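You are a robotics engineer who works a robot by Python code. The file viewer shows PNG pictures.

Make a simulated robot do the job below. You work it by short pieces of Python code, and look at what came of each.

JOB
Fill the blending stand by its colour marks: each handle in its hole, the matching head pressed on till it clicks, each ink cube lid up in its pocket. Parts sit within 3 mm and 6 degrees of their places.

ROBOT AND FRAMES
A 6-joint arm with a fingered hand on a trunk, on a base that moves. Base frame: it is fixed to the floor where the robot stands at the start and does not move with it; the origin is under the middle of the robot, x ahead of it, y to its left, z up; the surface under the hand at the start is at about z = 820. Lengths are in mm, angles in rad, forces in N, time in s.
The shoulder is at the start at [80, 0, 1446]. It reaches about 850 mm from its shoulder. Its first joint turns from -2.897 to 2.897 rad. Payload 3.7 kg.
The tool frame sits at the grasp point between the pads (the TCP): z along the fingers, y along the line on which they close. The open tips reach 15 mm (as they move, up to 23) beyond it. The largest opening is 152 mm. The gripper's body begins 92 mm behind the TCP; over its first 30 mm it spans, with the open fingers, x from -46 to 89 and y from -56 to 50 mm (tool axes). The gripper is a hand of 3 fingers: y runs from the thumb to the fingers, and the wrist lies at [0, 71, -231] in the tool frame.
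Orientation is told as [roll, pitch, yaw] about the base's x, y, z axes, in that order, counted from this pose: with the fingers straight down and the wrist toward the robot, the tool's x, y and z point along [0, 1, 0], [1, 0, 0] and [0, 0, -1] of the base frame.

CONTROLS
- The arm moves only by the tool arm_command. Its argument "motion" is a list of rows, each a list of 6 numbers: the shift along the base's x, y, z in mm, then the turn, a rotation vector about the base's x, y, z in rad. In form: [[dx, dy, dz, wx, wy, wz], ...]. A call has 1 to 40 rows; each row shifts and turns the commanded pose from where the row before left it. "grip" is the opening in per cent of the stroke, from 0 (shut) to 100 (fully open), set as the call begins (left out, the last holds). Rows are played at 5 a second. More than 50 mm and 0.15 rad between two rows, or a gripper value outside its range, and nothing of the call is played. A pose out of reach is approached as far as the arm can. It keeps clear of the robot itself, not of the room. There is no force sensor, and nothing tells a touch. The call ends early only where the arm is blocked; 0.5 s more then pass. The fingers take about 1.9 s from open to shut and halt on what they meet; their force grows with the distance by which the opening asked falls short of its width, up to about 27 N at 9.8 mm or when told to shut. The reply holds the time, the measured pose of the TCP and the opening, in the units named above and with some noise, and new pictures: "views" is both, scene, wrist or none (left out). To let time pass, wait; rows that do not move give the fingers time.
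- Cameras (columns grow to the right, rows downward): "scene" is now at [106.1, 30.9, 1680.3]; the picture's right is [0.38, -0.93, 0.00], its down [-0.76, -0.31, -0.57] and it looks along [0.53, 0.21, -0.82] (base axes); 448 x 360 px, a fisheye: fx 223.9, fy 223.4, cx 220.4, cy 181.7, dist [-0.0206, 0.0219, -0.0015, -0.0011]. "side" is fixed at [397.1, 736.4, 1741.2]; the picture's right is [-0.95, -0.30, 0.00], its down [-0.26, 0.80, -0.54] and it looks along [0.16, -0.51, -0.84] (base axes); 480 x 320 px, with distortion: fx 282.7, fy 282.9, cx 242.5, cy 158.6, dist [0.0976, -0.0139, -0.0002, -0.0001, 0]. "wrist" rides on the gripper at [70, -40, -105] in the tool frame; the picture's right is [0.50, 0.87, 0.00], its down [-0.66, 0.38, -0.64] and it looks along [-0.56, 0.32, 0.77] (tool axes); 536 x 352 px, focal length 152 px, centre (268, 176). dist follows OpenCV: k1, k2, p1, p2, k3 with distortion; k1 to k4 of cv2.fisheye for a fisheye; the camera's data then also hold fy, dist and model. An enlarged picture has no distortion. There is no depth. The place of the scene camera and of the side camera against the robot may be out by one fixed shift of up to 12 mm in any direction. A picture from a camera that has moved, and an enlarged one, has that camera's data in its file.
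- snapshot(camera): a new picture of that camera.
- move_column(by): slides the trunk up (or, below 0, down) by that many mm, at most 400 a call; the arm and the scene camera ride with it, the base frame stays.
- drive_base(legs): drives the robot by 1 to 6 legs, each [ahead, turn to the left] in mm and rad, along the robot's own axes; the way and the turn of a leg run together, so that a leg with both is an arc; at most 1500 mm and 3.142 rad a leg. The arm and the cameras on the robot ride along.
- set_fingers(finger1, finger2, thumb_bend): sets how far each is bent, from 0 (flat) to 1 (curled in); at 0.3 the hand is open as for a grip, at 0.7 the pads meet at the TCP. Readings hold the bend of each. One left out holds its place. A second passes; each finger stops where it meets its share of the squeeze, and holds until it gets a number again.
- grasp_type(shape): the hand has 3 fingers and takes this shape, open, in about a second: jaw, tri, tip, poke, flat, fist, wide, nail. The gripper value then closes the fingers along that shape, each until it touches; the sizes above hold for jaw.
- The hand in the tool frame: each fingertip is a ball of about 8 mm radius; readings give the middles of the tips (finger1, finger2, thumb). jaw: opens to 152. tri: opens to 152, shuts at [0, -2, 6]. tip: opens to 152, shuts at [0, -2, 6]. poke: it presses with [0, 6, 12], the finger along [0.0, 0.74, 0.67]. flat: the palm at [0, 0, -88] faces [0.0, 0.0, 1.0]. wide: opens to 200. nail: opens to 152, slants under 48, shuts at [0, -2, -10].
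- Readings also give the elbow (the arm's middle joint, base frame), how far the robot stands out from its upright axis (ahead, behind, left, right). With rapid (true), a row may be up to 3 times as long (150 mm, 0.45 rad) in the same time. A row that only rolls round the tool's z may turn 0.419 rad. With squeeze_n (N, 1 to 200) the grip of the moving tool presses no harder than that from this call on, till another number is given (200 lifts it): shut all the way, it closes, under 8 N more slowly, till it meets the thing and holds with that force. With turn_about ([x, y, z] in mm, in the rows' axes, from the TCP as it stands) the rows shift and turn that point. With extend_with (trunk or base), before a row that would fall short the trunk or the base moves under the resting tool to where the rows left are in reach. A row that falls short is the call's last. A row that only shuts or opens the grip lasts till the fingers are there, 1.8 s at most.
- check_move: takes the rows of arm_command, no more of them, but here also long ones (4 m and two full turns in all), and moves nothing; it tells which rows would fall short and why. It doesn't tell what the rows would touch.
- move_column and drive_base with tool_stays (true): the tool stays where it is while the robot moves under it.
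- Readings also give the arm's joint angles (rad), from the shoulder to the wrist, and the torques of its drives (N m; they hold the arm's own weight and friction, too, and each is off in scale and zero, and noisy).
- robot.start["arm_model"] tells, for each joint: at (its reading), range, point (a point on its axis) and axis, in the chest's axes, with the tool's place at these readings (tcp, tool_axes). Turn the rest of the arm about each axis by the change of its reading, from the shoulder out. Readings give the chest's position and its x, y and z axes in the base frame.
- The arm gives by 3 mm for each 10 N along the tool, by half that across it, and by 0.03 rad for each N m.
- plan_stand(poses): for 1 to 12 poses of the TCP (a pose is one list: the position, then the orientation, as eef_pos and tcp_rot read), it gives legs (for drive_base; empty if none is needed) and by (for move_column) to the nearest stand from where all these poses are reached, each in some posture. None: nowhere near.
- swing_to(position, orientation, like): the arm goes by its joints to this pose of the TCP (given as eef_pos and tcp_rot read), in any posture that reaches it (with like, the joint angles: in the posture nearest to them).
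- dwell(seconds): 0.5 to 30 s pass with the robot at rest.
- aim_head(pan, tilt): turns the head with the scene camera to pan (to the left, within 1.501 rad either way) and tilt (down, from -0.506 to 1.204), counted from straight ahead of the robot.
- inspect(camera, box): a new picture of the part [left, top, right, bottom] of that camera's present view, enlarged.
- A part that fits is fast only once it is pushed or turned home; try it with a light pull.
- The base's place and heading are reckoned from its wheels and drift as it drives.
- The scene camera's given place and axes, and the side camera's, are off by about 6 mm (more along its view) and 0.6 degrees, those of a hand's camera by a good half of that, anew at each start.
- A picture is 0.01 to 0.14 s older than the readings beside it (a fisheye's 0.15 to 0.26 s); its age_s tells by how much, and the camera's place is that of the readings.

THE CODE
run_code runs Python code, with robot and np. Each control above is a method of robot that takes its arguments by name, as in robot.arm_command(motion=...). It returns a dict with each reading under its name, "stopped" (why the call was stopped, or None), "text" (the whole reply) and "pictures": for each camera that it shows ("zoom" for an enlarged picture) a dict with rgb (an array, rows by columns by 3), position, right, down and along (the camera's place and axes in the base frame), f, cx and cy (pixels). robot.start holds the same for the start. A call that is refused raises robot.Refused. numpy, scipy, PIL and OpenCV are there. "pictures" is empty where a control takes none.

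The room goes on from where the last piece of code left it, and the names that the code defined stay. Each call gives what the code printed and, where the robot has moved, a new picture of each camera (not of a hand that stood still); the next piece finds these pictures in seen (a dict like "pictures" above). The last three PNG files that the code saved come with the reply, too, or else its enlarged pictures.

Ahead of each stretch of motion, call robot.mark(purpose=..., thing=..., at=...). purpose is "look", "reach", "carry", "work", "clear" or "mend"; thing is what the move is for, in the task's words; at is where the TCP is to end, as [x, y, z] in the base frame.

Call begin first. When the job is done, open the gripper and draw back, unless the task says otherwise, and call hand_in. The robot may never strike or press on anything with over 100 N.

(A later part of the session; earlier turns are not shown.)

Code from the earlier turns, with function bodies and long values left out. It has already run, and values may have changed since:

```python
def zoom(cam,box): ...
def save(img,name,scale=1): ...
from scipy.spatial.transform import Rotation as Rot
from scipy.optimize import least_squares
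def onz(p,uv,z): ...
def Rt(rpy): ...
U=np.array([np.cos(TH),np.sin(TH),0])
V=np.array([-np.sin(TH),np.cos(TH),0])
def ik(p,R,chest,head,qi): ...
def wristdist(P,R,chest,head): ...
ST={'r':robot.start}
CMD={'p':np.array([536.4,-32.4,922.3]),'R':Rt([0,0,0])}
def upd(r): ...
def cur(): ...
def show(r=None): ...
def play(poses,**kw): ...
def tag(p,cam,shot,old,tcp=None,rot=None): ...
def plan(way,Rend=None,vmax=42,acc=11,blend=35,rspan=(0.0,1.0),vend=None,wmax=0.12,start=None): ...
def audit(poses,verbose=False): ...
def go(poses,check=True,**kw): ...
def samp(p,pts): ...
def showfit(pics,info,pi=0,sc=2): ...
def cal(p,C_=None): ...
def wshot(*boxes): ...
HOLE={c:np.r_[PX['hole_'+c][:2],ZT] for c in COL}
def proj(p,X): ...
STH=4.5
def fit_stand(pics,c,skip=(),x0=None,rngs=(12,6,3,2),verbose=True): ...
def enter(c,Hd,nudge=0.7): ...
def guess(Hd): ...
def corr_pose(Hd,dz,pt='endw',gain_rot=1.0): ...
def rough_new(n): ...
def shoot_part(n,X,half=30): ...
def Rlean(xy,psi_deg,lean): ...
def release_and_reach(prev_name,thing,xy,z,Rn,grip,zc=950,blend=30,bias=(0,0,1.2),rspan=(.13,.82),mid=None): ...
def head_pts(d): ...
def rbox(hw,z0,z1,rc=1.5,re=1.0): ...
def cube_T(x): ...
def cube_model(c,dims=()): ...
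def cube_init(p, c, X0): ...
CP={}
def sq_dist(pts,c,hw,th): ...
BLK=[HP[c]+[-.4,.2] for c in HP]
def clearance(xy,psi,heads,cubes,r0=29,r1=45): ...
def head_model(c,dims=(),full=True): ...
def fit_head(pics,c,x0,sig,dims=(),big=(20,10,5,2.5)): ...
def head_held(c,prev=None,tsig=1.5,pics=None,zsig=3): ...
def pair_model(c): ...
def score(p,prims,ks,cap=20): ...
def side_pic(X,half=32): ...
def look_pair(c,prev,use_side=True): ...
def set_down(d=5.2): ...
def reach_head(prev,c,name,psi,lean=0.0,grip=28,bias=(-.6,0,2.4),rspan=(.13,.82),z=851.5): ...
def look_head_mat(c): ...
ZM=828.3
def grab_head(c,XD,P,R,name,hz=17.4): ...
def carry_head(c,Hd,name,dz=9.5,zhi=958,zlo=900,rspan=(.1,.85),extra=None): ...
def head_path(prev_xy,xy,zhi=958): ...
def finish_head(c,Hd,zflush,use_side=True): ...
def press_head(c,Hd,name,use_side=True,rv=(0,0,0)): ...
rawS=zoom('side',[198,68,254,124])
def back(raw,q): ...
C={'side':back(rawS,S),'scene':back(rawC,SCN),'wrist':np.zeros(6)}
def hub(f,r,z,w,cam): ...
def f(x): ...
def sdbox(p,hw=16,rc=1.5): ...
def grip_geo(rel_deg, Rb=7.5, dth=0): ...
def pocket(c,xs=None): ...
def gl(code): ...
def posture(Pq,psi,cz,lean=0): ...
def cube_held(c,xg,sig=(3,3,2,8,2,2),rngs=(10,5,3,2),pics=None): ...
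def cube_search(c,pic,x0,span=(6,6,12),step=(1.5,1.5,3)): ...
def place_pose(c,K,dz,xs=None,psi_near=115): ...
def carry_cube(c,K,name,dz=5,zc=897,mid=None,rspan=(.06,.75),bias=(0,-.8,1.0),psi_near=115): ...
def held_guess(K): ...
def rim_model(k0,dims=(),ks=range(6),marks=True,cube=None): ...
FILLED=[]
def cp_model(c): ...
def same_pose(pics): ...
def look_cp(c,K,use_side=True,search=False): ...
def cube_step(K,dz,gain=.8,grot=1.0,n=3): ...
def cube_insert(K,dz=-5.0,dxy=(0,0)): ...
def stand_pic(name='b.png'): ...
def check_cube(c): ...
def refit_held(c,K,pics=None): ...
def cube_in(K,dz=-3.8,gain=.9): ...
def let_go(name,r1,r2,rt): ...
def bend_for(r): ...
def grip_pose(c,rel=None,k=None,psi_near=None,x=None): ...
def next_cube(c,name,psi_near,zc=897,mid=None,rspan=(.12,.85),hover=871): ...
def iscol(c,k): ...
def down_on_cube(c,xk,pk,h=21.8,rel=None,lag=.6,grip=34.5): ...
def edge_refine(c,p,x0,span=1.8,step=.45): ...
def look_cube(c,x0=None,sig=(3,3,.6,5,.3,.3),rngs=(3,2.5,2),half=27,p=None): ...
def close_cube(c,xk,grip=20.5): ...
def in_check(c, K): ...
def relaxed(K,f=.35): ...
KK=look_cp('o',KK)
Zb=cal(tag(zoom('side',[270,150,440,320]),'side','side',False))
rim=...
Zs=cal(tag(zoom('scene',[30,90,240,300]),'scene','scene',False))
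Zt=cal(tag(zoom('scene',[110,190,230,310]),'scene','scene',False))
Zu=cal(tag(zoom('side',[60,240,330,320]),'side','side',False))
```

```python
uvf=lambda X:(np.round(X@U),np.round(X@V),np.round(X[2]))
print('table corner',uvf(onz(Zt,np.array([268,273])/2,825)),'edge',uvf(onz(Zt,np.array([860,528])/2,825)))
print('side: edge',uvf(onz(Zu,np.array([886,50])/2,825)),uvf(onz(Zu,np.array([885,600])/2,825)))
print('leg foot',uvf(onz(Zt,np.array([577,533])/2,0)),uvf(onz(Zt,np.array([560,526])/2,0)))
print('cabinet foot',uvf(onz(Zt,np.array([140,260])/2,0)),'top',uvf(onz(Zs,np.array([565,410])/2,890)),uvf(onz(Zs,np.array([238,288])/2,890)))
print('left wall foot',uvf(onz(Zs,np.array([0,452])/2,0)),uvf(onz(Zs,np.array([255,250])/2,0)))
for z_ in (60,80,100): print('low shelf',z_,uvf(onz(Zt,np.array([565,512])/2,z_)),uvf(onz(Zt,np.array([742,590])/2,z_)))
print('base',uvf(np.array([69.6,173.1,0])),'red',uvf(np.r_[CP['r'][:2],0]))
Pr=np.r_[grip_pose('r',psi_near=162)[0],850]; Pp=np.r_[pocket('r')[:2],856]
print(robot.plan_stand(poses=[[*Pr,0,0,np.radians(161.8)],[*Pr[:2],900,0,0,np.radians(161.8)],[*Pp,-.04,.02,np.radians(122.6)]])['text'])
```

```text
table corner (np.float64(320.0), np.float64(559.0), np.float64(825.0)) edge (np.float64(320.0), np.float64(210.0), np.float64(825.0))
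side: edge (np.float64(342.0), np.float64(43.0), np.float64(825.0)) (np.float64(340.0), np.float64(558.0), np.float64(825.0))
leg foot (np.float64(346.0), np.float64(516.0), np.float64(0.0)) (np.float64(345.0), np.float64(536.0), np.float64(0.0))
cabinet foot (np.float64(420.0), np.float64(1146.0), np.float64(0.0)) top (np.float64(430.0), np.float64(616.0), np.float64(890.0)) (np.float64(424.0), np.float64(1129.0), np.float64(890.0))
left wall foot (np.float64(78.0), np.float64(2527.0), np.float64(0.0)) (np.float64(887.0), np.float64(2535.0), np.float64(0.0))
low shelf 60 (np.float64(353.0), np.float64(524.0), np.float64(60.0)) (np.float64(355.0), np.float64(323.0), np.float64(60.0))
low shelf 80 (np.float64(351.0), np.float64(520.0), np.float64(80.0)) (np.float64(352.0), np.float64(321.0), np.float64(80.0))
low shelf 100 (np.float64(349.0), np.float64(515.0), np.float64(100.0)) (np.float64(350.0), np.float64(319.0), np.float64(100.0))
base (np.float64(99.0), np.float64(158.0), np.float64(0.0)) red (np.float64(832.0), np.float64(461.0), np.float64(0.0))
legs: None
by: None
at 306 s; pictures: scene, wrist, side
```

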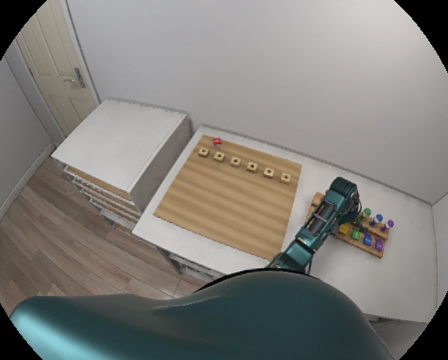

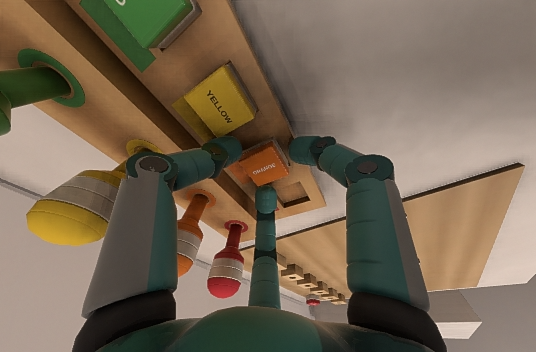

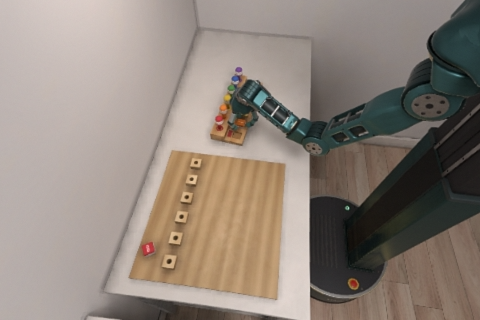

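```python
def rpy(R): return Rot.from_matrix(R@Rt([0,0,0]).T).as_euler('xyz').tolist()
print(rpy(Rt([.1,.2,.3])))
def Rred(lean,psi=161.8):
    a=np.radians(psi+60); f1=np.array([np.cos(a),np.sin(a),0]); return Rot.from_rotvec(np.cross([0,0,1.],f1)*lean).as_matrix()@Rt([0,0,np.radians(psi)])
print(Rred(.06)[:,2])
for lean in (.05,.08,.12):
    print(lean,robot.plan_stand(poses=[[*Pr,*rpy(Rred(lean))],[*Pr[:2],890,*rpy(Rred(lean))],[*Pp,*rpy(Rred(lean+.04,122.6))]])['text'].replace('\n',' '))
def post2(Pq,Rq,bxy,head,cz):
    chest=np.r_[bxy,cz]; q,e=ik(Pq,Rq,chest,head,np.array([0,.9,0,1.2,-.4,-1.5,-2.3])); D,ez=wristdist(Pq,Rq,chest,head); return (float(round(e,1)),round(D),round(ez),q[[0,1,3,5,6]].round(2).tolist())
for s_ in (200,250,290):
  for hd in (.1,.25):
    bxy=np.array([68,170.6])+V[:2]*s_-U[:2]*3
    for cz in (1130,):
        print(s_,hd,cz,'pick',post2(Pr,Rred(.06),bxy,.177+hd,cz),'up',post2(Pr+[-10,-8,45],Rred(.06),bxy,.177+hd,cz),'place',post2(Pp,Rred(.1,122.6),bxy,.177+hd,cz))
```

```text
[0.10000000000000003, 0.20000000000000018, 0.30000000000000004]
[ 0.04  0.04 -1.  ]
0.05 legs: None by: None
0.08 legs: None by: None
0.12 legs: None by: None
200 0.1 1130 pick (0.0, 601, 1057, [-0.11, 1.25, 0.53, -1.2, -2.38]) up (0.0, 586, 1048, [-0.11, 1.23, 0.77, -1.39, -2.47]) place (0.0, 511, 940, [0.75, 0.88, 1.39, -1.57, -2.69])
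200 0.25 1130 pick (0.0, 600, 1056, [0.06, 1.25, 0.54, -1.2, -2.4]) up (0.0, 586, 1047, [0.06, 1.23, 0.77, -1.38, -2.49]) place (0.0, 520, 947, [0.91, 0.91, 1.33, -1.53, -2.69])
250 0.1 1130 pick (0.0, 592, 1034, [-0.03, 1.19, 0.68, -1.25, -2.49]) up (0.0, 578, 1034, [-0.02, 1.19, 0.86, -1.41, -2.57]) place (0.0, 542, 967, [0.82, 0.97, 1.18, -1.44, -2.71])
250 0.25 1130 pick (0.0, 593, 1036, [0.14, 1.19, 0.67, -1.23, -2.51]) up (0.0, 579, 1035, [0.15, 1.19, 0.85, -1.4, -2.58]) place (0.0, 552, 977, [0.99, 1.01, 1.1, -1.4, -2.71])
290 0.1 1130 pick (0.0, 589, 1027, [0.04, 1.16, 0.73, -1.25, -2.57]) up (0.0, 575, 1029, [0.05, 1.17, 0.9, -1.41, -2.63]) place (0.0, 570, 998, [0.87, 1.08, 0.95, -1.3, -2.73])
290 0.25 1130 pick (0.0, 590, 1030, [0.21, 1.17, 0.71, -1.23, -2.58]) up (0.0, 576, 1031, [0.22, 1.18, 0.88, -1.39, -2.65]) place (0.0, 579, 1012, [1.04, 1.12, 0.85, -1.25, -2.73])
at 306 s; pictures: scene, wrist, side
```

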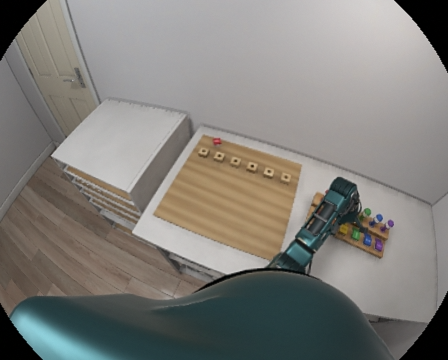

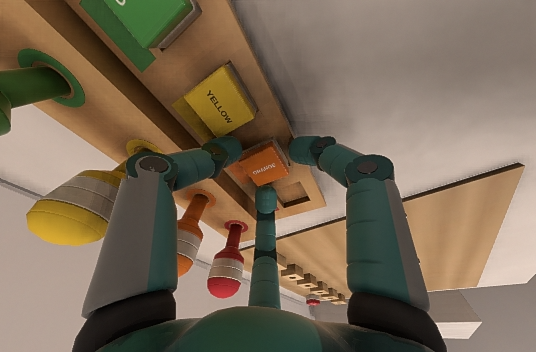

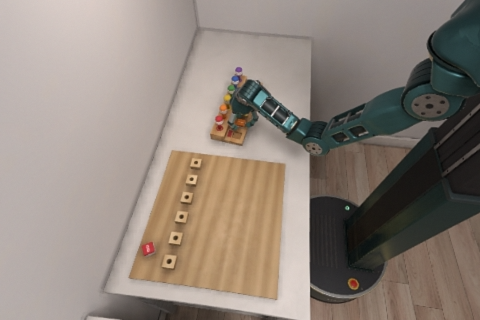

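```python
b1=np.array([68,170.6]); b2=b1+V[:2]*260; Qm=Rot.from_rotvec([0,0,-.15]).as_matrix()
T1=np.r_[b1,0]+Qm@np.r_[np.array([668,585])-b2,1075]; R1=Qm@Rred(.06); print(T1)
P0=CMD['p']; ps=plan([[P0[0],P0[1],985],T1],R1,blend=[45],vend=8,acc=10,rspan=(.2,.9))
if audit(ps):
    robot.mark(purpose='clear',thing='orange ink cube',at=T1.round().tolist())
    if go(ps): show(); stand_pic()
def table_edge():
    # the table's front edge as the scene camera sees it, in the robot's reckoned frame
    return None
```

```text
[ 730.99  230.8  1075.  ]
rows 14 ik err 0.0 elbow min 1.37 q6 min -1.79 q7 -2.76 elbow z 1007
rows 14 ik err 0.0 elbow min 1.37 q6 min -1.79 q7 -2.76 elbow z 1007
t 309.2 stopped None pos [ 729.3  232.9 1074.6] rot [-0.053, 0.029, 2.674] gap 37.2 
 tips [[24.4, 14.2, 5.9], [-27.3, 16.2, 6.2], [-0.4, -31.5, 6.1]] 
 q [0.038, 0.993, 0.0, 1.372, -0.356, -1.707, -2.686] elbow [449.6, 225.5, 1142.3] chest [68.0, 170.8, 1297.7] 
 tq [0.23, 17.38, -1.49, 5.81, -0.43, 0.32, 0.12] | cmd-meas [ 1.69 -2.1   0.4 ] [-1. -0. -1.]
at 309 s; pictures: scene, wrist, side, b.png
```

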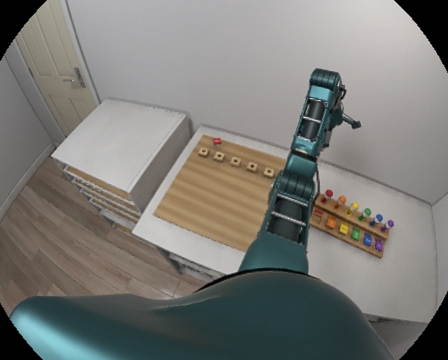

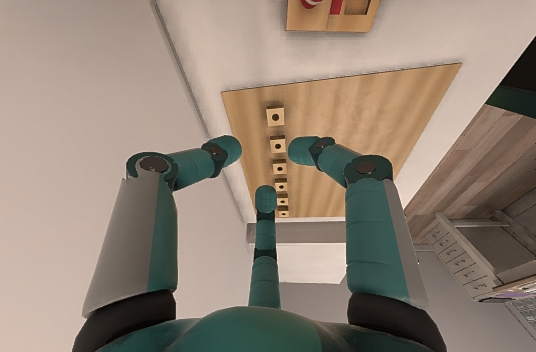

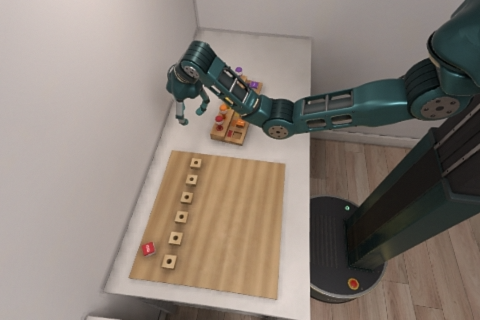

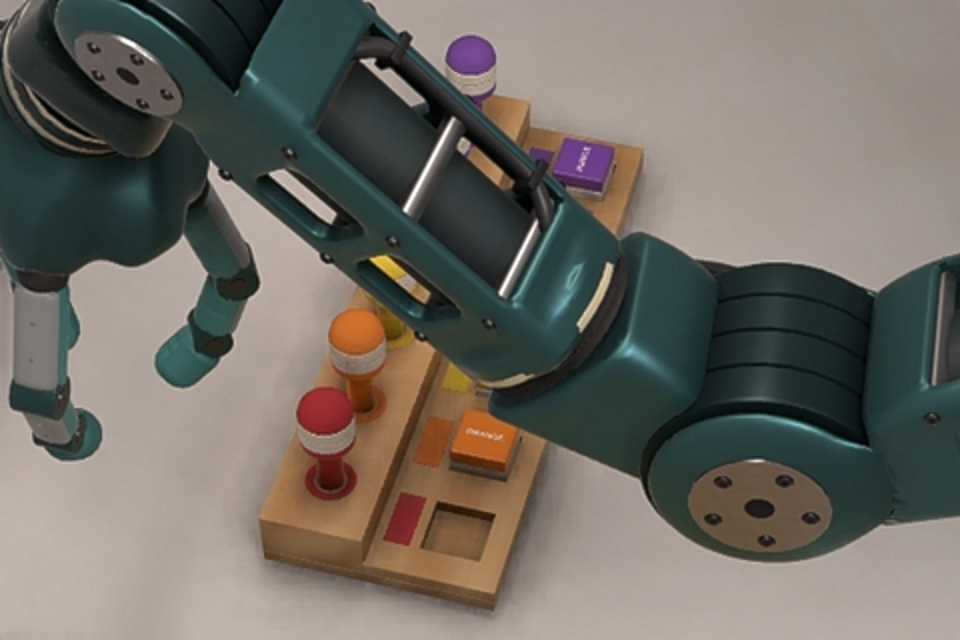

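```python
print(ST['r']['stands out'])
def base_marks():
    Z=cal(tag(zoom('side',[290,170,410,320]),'side','side',False)); a=Z['rgb'].astype(float)
    red=(a[...,0]>130)&(a[...,0]>a[...,1]*2.2)&(a[...,0]>a[...,2]*2.2); grn=(a[...,1]>170)&(a[...,1]>a[...,0]*1.08)&(a[...,1]>a[...,2]*1.02); out=[]
    for m in (red,grn):
        ys,xs_=np.nonzero(m); out.append(onz(Z,np.array([np.median(xs_),np.median(ys)]),240) if len(ys)>3 else None)
    save(Z,'a.png',2); return out
M0=base_marks(); print(M0)
robot.mark(purpose='reach',thing='red ink cube',at=[737,604,850])
if ST['r']['stands out'][0]<800:
    r_=upd(robot.drive_base(legs=[[0,1.58]])); print(r_['stopped'],r_['robot x, y, heading'],r_['stands out'],r_['time']); print(base_marks())
    Zs2=cal(tag(zoom('scene',[200,30,440,270]),'scene','scene',False)); save(Zs2,'b.png',2)
```

```text
[724.0, 268.0, 304.0, 304.0]
[array([-44.5 , 343.97, 240.  ]), array([ 24.83, -33.83, 240.  ])]
stopped in leg 1: the robot was blocked (the scanner: something stands in the base's way); the commanded pose is now the measured one [68.9, 169.6, 1.287] [724.0, 268.0, 304.0, 304.0] 316.5
[None, None]
at 317 s; pictures: scene, wrist, side, a.png, b.png
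```

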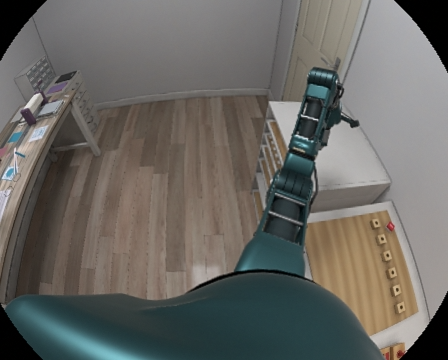

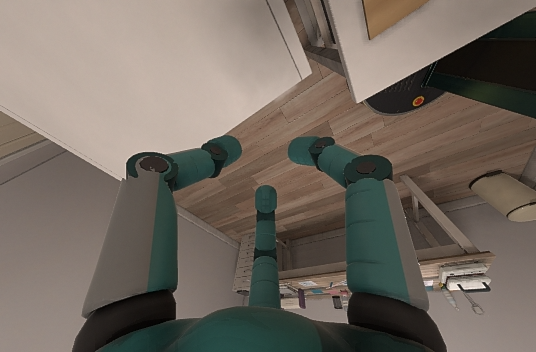

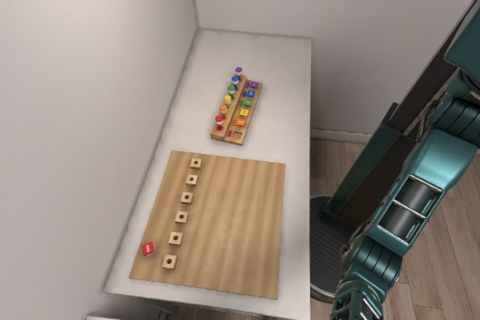

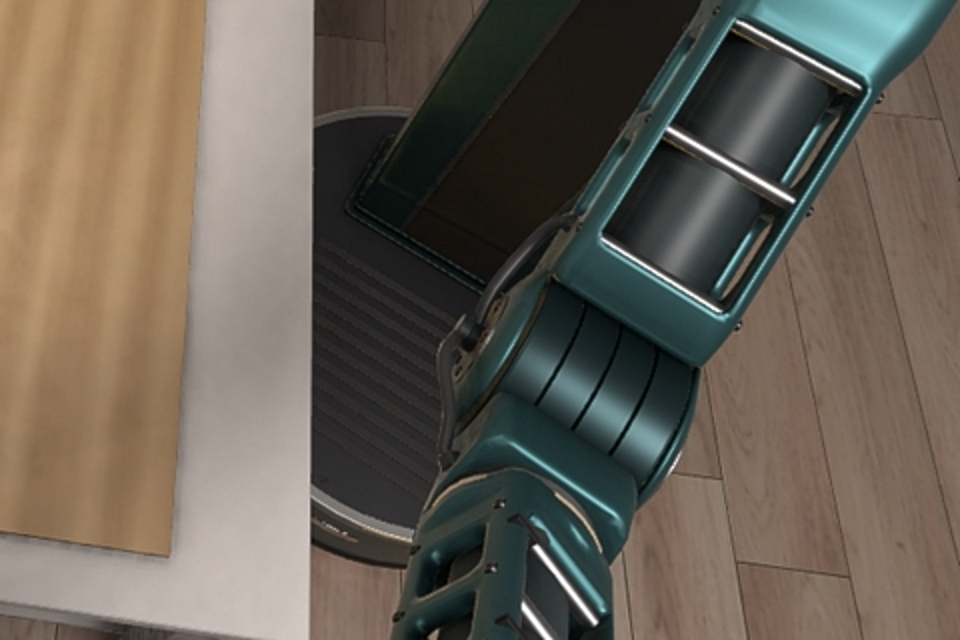

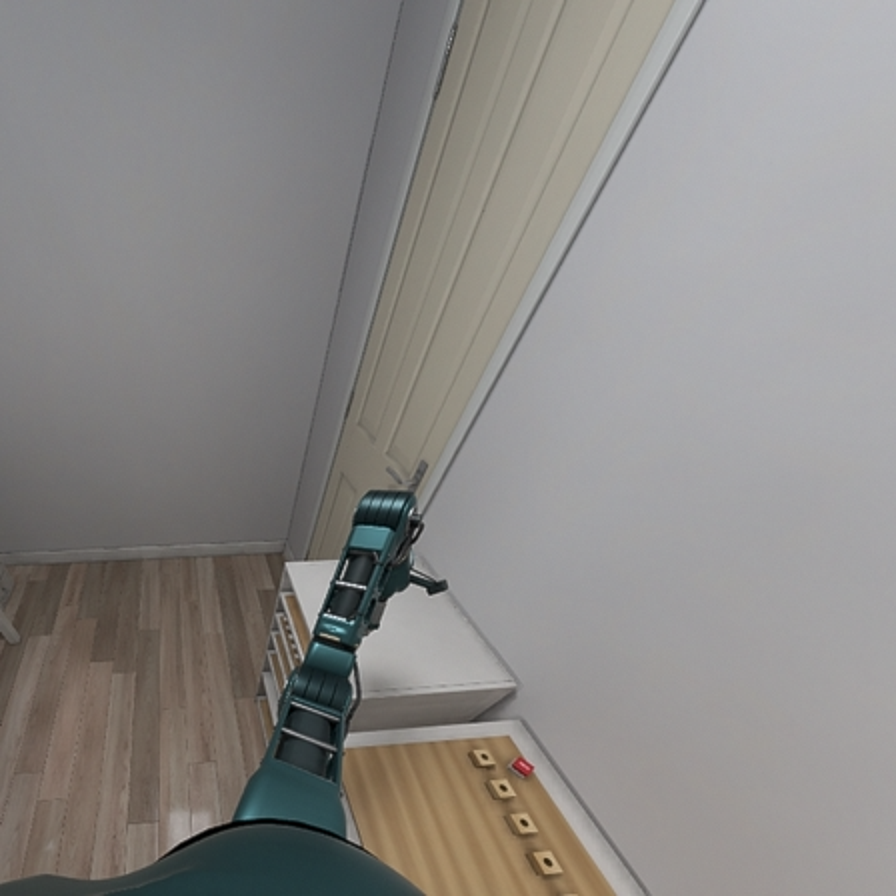

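```python
print(r_['text'][:900])
Zc=cal(tag(zoom('side',[290,170,410,320]),'side','side',False))
e0=[onz(Zb,np.array(p_)/2,240) for p_ in ((452,263),(456,443))]; e1=[onz(Zc,np.array(p_)/2,240) for p_ in ((347,208),(475,289))]
ang=lambda e:np.arctan2(*(e[1]-e[0])[1::-1])
print('turned',ang(e1)-ang(e0),'reckoned',1.287-.175,e0,e1)
rim1=np.array([(315,120),(340,111),(370,107),(400,109),(313,490),(340,510),(375,527),(410,538)])/2
for nm,Z_,rr in (('before',Zb,rim),('now',Zc,rim1)):
    X_=np.array([onz(Z_,uv,240) for uv in rr])[:,:2]; s_=least_squares(lambda x:np.linalg.norm(X_-x[:2],axis=1)-261.6,[70,173]); print(nm,s_.x.round(1),s_.fun.round(1))
save(wshot([340,40,536,170])[0],'a.png',2)
```

```text
time: 316.5
eef_pos: [309.4, 790.9, 1075.2]
tcp_rot: [-0.052, 0.028, -2.501]
finger_gap: 37.2
shape: fingers
bend: [0.59, 0.58, 0.58]
fingertips: [[24.4, 14.2, 5.9], [-27.3, 16.2, 6.2], [-0.4, -31.5, 6.1]]
joint angles: [0.038, 0.993, 0.0, 1.374, -0.356, -1.707, -2.686]
joint torques: [0.47, 17.35, -1.5, 5.38, -0.39, 0.41, 0.08]
elbow: [186.9, 534.6, 1140.4]
trunk travel left (down, up): [-659.0, 181.0]
robot x, y, heading: [68.9, 169.6, 1.287]
stands out: [724.0, 268.0, 304.0, 304.0]
chest position: [68.0, 170.8, 1297.7]
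chest axes: [[0.2809, 0.9597, -0.0001], [-0.9597, 0.2809, 0.0], [0.0, 0.0001, 1.0]]
head pan, tilt: [0.386, 0.963]
stopped in leg 1: the robot was blocked (the scanner: something stands in the base's way); the commanded pose is now the measured one
turned 1.1102543969489802 reckoned 1.1119999999999999 [array([ 27.73,  32.51, 240.  ]), array([ -7.81, 280.17, 240.  ])] [array([170.66,  72.89, 240.  ]), array([  4.53, 127.57, 240.  ])]
before [ 69.9 173.3] [ 4.3  3.6  0.5 -2.  -4.1 -3.3 -0.5  3.2  2.9  0.9 -1.6 -0.3  0.8  0.  -4.2]
now [ 66.2 167.6] [-0.4  1.7  1.2 -1.7 -2.   0.4  0.9  1.2]
at 317 s; pictures: a.png
```

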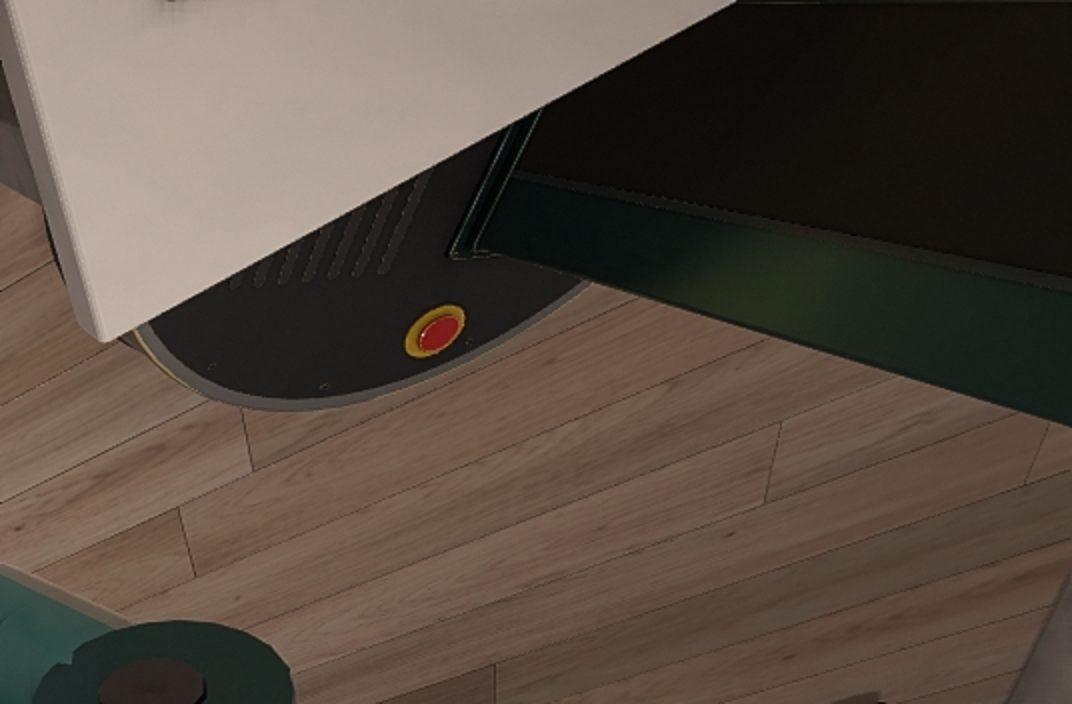

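```python
def sim_legs(legs,p=(68,170.8),h=1.287):
    p=np.array(p,float); out=[]
    for L_,t_ in legs:
        c_=L_*(np.sinc(t_/2/np.pi)); p=p+c_*np.array([np.cos(h+t_/2),np.sin(h+t_/2)]); h+=t_; out.append((round(p@U[:2]),round(p@V[:2]),round(h-.177,2)))
    return out
legs=[[-100,0],[0,.55],[262,0],[122,-1.51]]; print(sim_legs(legs))
robot.mark(purpose='reach',thing='red ink cube',at=[737,604,850])
r_=upd(robot.drive_base(legs=legs)); print(r_['stopped'],r_['robot x, y, heading'],r_['chest position'],r_['time'],r_['eef_pos'],r_['tcp_rot'])
print(np.array(r_['chest position'])@U,np.array(r_['chest position'])@V)
```

```text
[(53, 66, 1.11), (53, 66, 1.66), (30, 327, 1.66), (99, 414, 0.15)]
None [24.5, 420.9, 0.327] [23.3, 422.7, 1297.5] 324.6 [668.4, 583.0, 1074.7] [-0.052, 0.027, 2.823]
98.5993587290591 411.6993398807172
at 325 s; pictures: scene, wrist, side
```

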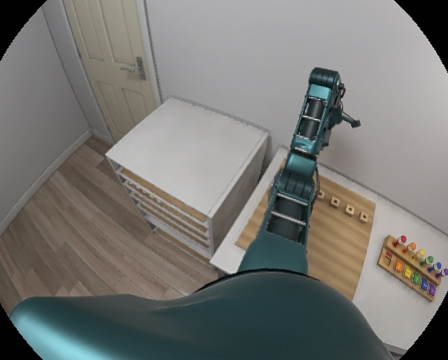

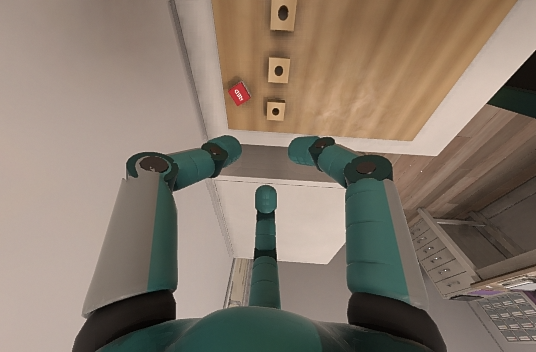

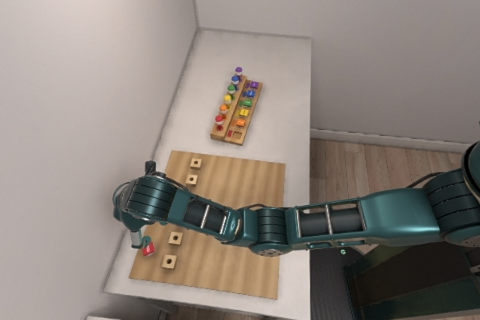

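```python
CMD['p'],CMD['R']=cur()
pr=shoot_part('Kr',np.r_[CP['r'][:2],843],45); samp(pr,np.zeros((1,2)))
a_=pr['rgb'].astype(float); m_=iscol(a_.reshape(-1,3),'r').reshape(a_.shape[:2]); ys,xs_=np.nonzero(m_); X_=onz(pr,np.array([xs_.mean(),ys.mean()]),ZM+19); print(X_)
xk,pk=look_cube('r',x0=np.r_[X_[:2],ZM,CP['r'][3],0,0],p=pr); print('drift',xk[:2]-CP['r'][:2],'turn',(xk[3]-CP['r'][3])/100)
pb=wshot([240,0,330,130])[0]; save(pb,'b.png',2)
print(proj(pb,np.array([[*b,848.7] for b in BLK[3:]]))*2)
```

```text
[732.68 594.18 847.3 ]
fit [733.1  595.51 827.3   71.95   0.06   0.06] med px 0.26 [(0, 108), (1, 29)]
 sd [0.1  0.17 0.5  0.48 0.29 0.29] yaw 41.2
drift [-2.78 -7.29] turn -0.010919625699298195
[[500.26 103.78]
 [483.38 407.76]
 [471.43 622.86]]
at 325 s; pictures: a.png, b.png
```

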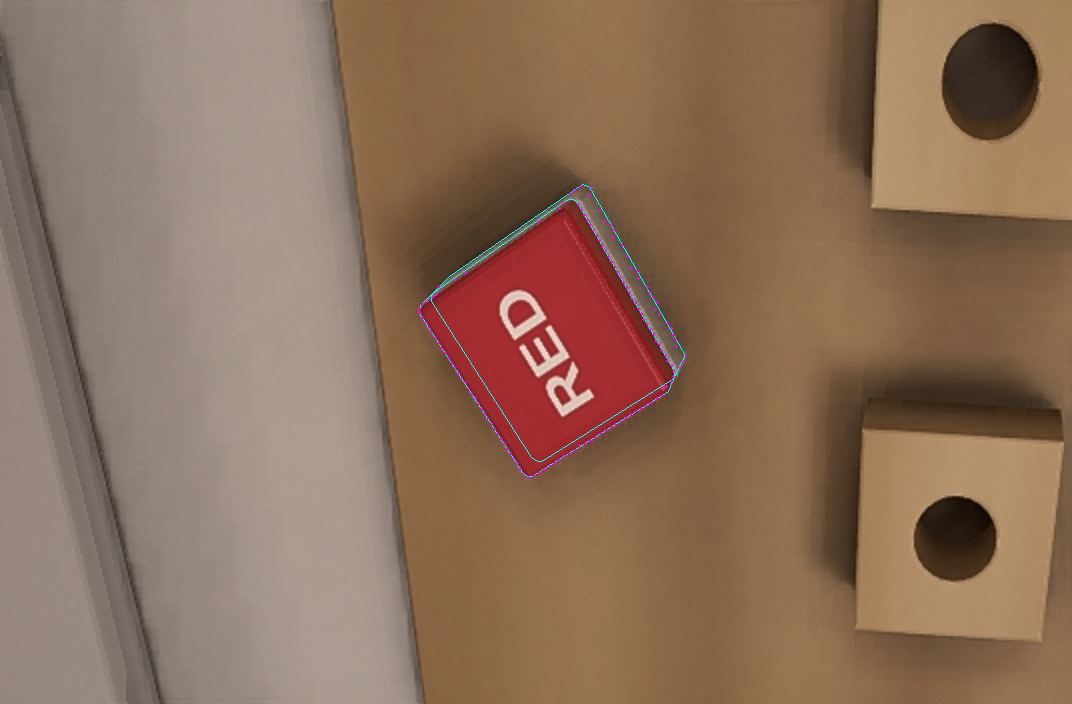

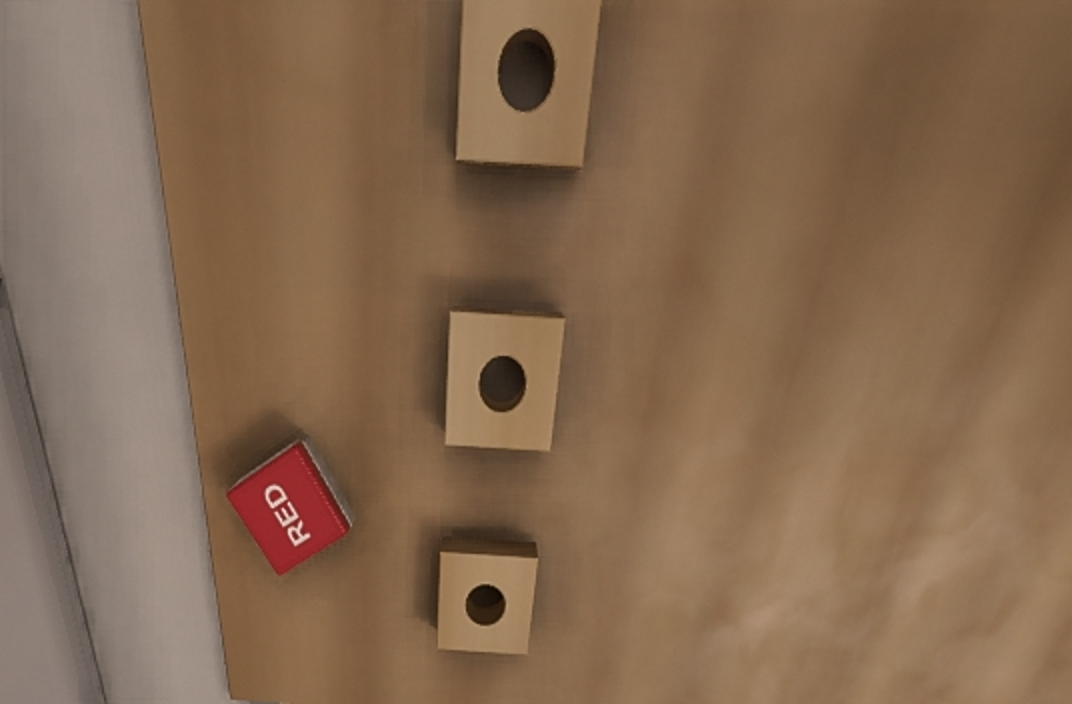

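```python
A_=np.array([onz(pb,np.array(p_)/2,848.7)[:2] for p_ in ((526,69),(502,383),(485,604))]+[xk[:2]]); B_=np.array([*BLK[3:],CP['r'][:2]]); print(A_-B_)
a0,b0=A_.mean(0),B_.mean(0); th=np.arctan2(np.cross(B_-b0,A_-a0).sum(),((B_-b0)*(A_-a0)).sum()); print('turn',th)
CPold=CP['r'].copy(); CP['r']=np.r_[xk[:2],ZM,xk[3]]
xy,psi,_=grip_pose('r',psi_near=162); bxy=np.array(ST['r']['chest position'])[:2]
for lean in (.04,.06): print(lean,[post2(np.r_[xy,z],Rred(lean,psi),bxy,.327,1137.5) for z in (850,872)])
robot.mark(purpose='reach',thing='red ink cube',at=[round(xy[0]),round(xy[1]),850])
r_=upd(robot.move_column(by=-160)); CMD['p']=CMD['p']+[0,0,-160]; print(r_['stopped']); show()
```

```text
[[-5.09 -7.7 ]
 [-4.27 -7.85]
 [-3.4  -8.04]
 [-2.78 -7.29]]
turn -0.009563944944514083
0.04 [(0.0, 588, 1029, [0.04, 1.15, 0.74, -1.28, -2.52]), (0.0, 586, 1038, [0.04, 1.18, 0.77, -1.33, -2.54])]
0.06 [(0.0, 584, 1021, [0.04, 1.12, 0.8, -1.29, -2.53]), (0.0, 582, 1030, [0.04, 1.15, 0.82, -1.33, -2.54])]
None
t 327.1 stopped None pos [668.1 583.2 915.4] rot [-0.052, 0.029, 2.823] gap 37.2 
 tips [[24.4, 14.2, 5.9], [-27.3, 16.2, 6.2], [-0.4, -31.5, 6.1]] 
 q [0.038, 0.995, 0.0, 1.37, -0.356, -1.705, -2.686] elbow [391.6, 534.9, 983.1] chest [22.8, 422.3, 1139.4] 
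 tq [0.53, 16.8, -1.4, 5.04, -0.36, 0.49, 0.13] | cmd-meas [ 0.3 -0.2 -0.7] [1. 2. 0.]
at 327 s; pictures: scene, wrist, side
```

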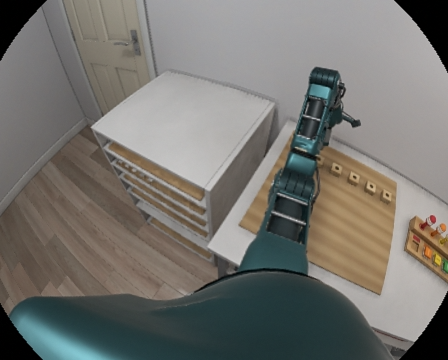

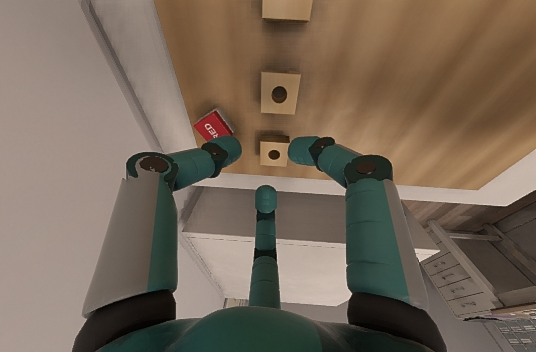

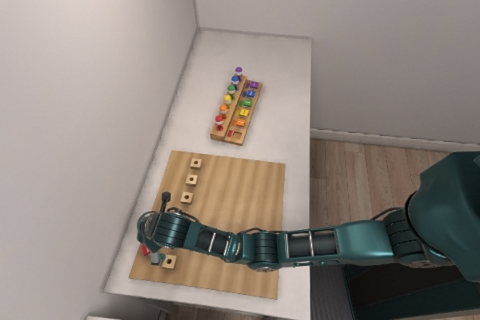

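```python
tgt=np.r_[xy,872]+[1.2,0,.5]
ps=plan([[tgt[0],tgt[1],897],tgt],Rred(.03,psi),blend=[24],vend=6,acc=10,rspan=(0,.8))
if go(ps,grip=33): show(); xk,pk=look_cube('r')
```

```text
rows 7 ik err 0.0 elbow min 0.72 q6 min -1.68 q7 -2.67 elbow z 986
t 328.7 stopped None pos [735.5 596.4 872.9] rot [-0.024, 0.012, 2.815] gap 49.6 
 tips [[29.1, 17.0, 5.8], [-28.8, 17.5, 5.9], [-0.2, -32.2, 5.5]] 
 q [0.044, 1.196, 0.0, 0.721, -0.38, -1.309, -2.539] elbow [412.9, 541.7, 1047.6] chest [23.0, 422.4, 1139.4] 
 tq [0.29, 18.76, -1.42, 6.83, -0.53, 0.36, 0.08] | cmd-meas [-0.07  0.1  -0.4 ] [ 1. -3. -1.]
fit [733.75 594.89 828.45  71.88  -0.16  -0.14] med px 0.19 [(0, 163), (1, 107)]
 sd [0.04 0.08 0.13 0.23 0.24 0.25] yaw 41.2
at 329 s; pictures: scene, wrist, side, a.png
```

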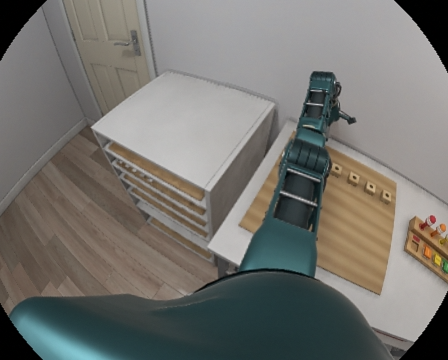

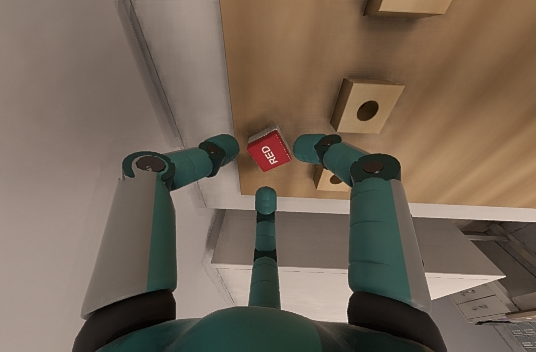

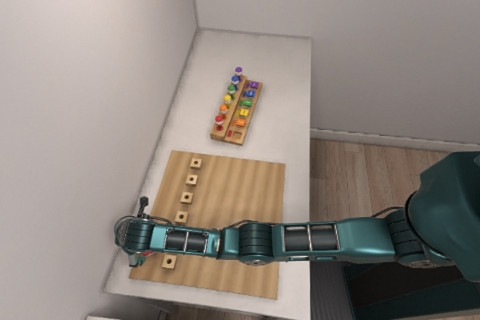

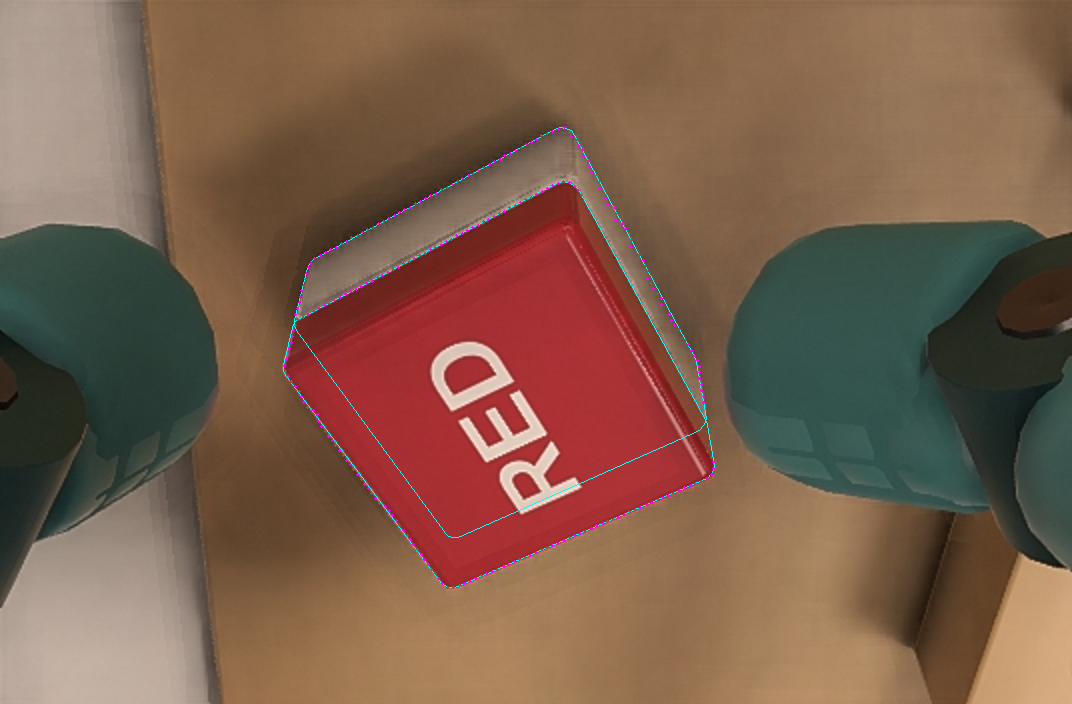

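```python
xk,pk=down_on_cube('r',xk,pk,h=21.8,grip=None) if False else (xk,pk)
def down_keep(c,xk,pk,h):
    psi0=np.degrees(np.arctan2(pk['R'][1,1],pk['R'][0,1])); xy,psi,yaw=grip_pose(c,psi_near=psi0,x=xk); z=(xk[2]+ZM)/2+h
    d=np.r_[xy,z]-pk['P']-.4*(CMD['p']-pk['P']); p0,Rs=CMD['p'].copy(),CMD['R']; print('step',d,'turn',round(psi-psi0,1))
    play([(p0+d*[a,a,b],Rs) for a,b in ((.5,.2),(.9,.55),(1,.87),(1,1))]); show()
    x,p=look_cube(c,x0=np.r_[xk[:4],0,0]); print('TCP - cube',p['P']-x[:3]); return x,p
xk,pk=down_keep('r',xk,pk,21.8)
if np.linalg.norm(pk['P'][:2]-xk[:2])<4.5 and 20<pk['P'][2]-xk[2]<23.4: KK=close_cube('r',xk)
```

```text
step [ -0.97  -0.23 -22.49] turn -0.2
t 330.0 stopped None pos [734.1 595.9 850.6] rot [-0.024, 0.014, 2.817] gap 49.6 
 tips [[29.1, 17.0, 5.8], [-28.8, 17.5, 5.9], [-0.2, -32.2, 5.5]] 
 q [0.044, 1.157, 0.0, 0.723, -0.384, -1.276, -2.525] elbow [410.6, 541.6, 1035.2] chest [23.0, 422.4, 1139.4] 
 tq [0.55, 18.47, -1.26, 7.06, -0.49, 0.29, 0.06] | cmd-meas [ 0.36  0.37 -0.59] [ 2. -2. -3.]
fit [733.68 595.87 829.58  71.61   0.    -0.15] med px 0.28 [(0, 151), (1, 111)]
 sd [0.04 0.08 0.12 0.27 0.24 0.25] yaw 41.0
TCP - cube [ 0.25  0.58 21.36]
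t 331.3 stopped None pos [733.9 595.7 850.2] rot [-0.024, 0.014, 2.815] gap 36.2 
 tips [[18.0, 10.4, 4.4], [-22.1, 12.3, 5.3], [0.0, -25.7, 5.5]] 
 q [0.044, 1.155, 0.0, 0.726, -0.384, -1.276, -2.525] elbow [411.9, 540.3, 1032.4] chest [23.0, 422.3, 1139.4] 
 tq [0.52, 19.09, -1.29, 6.62, -0.48, 0.35, 0.07] | cmd-meas [ 0.56  0.57 -0.19] [ 2. -2. -1.]
fit [735.09 596.66 830.93  72.25  -2.46   3.12] med px 0.23 [(0, 105), (1, 56)]
 base in tool [-0.32 -0.88 19.59] yaw 41.4 tilt % [-2.46  3.12] sd [0.08 0.13 0.18 0.43 0.48 0.58]
 rel 120.0 TCP in cube frame [-2.07  0.64 19.49] tips [[-22.5, 0.6, 13.7], [11.2, 22.3, 15.1], [11.1, -21.6, 14.9]]
at 331 s; pictures: scene, wrist, side, a.png
```

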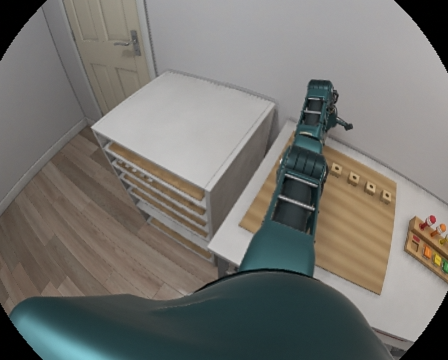

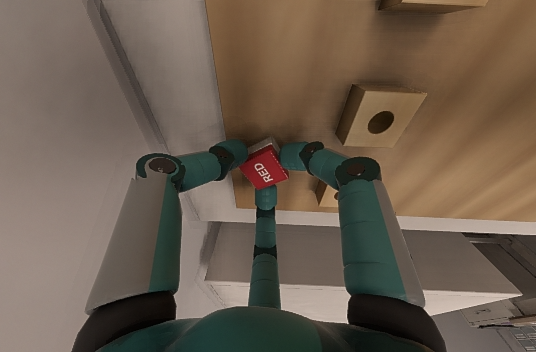

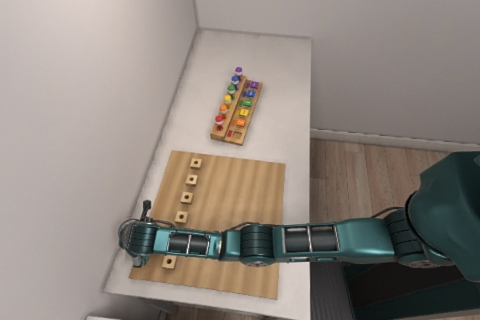

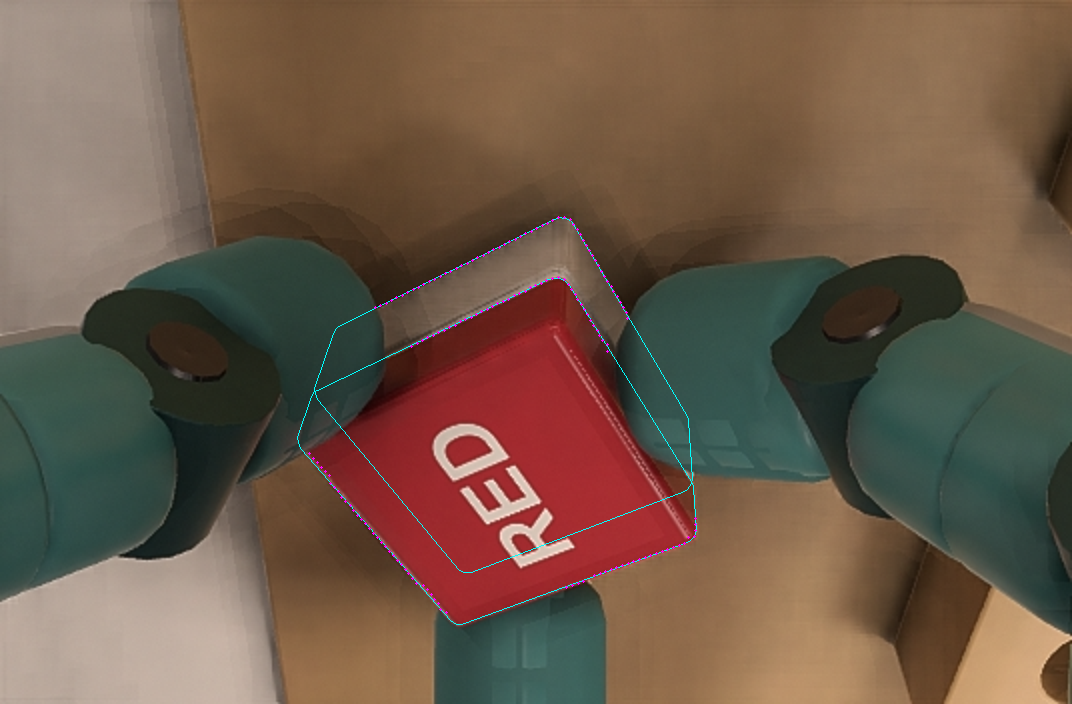

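```python
HOLE_OLD={k:v.copy() for k,v in HOLE.items()}; STH_OLD=STH; C_OLD=dict(C)
def set_drift(th,old,new):
    global STH
    Qd=Rot.from_rotvec([0,0,th]).as_matrix(); Tf=lambda X:Qd@(X-np.r_[old,0])+np.r_[new,0]
    for k in HOLE: HOLE[k]=Tf(HOLE_OLD[k])
    STH=STH_OLD+100*th
    raw=tag(dict(rawS),'side','side',False); q=cal(raw,C_OLD); q['position']=Tf(q['position'])
    for k in ('right','down','along'): q[k]=Qd@q[k]
    C['side']=back(raw,q)
set_drift(-.0115,CPold[:2],np.array([733.6,595.4])); print(HOLE['r'],STH)
if carry_cube('r',relaxed(KK,.4),'red ink cube',dz=6.5,bias=(0.5,-1.2,0),psi_near=122,rspan=(.1,.8),mid=[[596,250,899]],zc=897):
    pics=wshot([222,108,314,200],[130,0,400,200]); save(pics[0],'a.png',2); save(pics[1],'b.png',2)
    xs,inf=fit_stand(pics,'r',skip=('r','o'),rngs=(20,12,6,3,2)); showfit(pics,inf,1,2).save('b.png')
```

```text
[682.77  95.84 859.6 ] 3.35
to [610.83  92.84 865.52] psi 121.9 tool z [ 0.05  0.   -1.  ]
rows 20 ik err 0.0 elbow min 0.71 q6 min -1.83 q7 -2.75 elbow z 944
rows 20 ik err 0.0 elbow min 0.71 q6 min -1.83 q7 -2.75 elbow z 944
t 335.8 stopped None pos [610.7  93.6 865.3] rot [-0.047, 0.028, 2.131] gap 36.6 
 tips [[18.0, 10.4, 4.4], [-21.8, 11.2, 4.2], [-0.3, -25.0, 4.7]] 
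 q [0.899, 1.005, 0.0, 1.124, -0.255, -1.445, -2.744] elbow [357.5, 284.5, 985.4] chest [23.1, 422.2, 1139.4] 
 tq [0.38, 17.47, -1.49, 6.59, -0.37, 0.4, 0.1] | cmd-meas [ 0.13 -0.76  0.22] [-0.  1. -4.]
 stand [682.62  95.64 859.37   3.01  -0.04   0.02] med 0.19 n 155
at 336 s; pictures: scene, wrist, side, a.png, b.png
```

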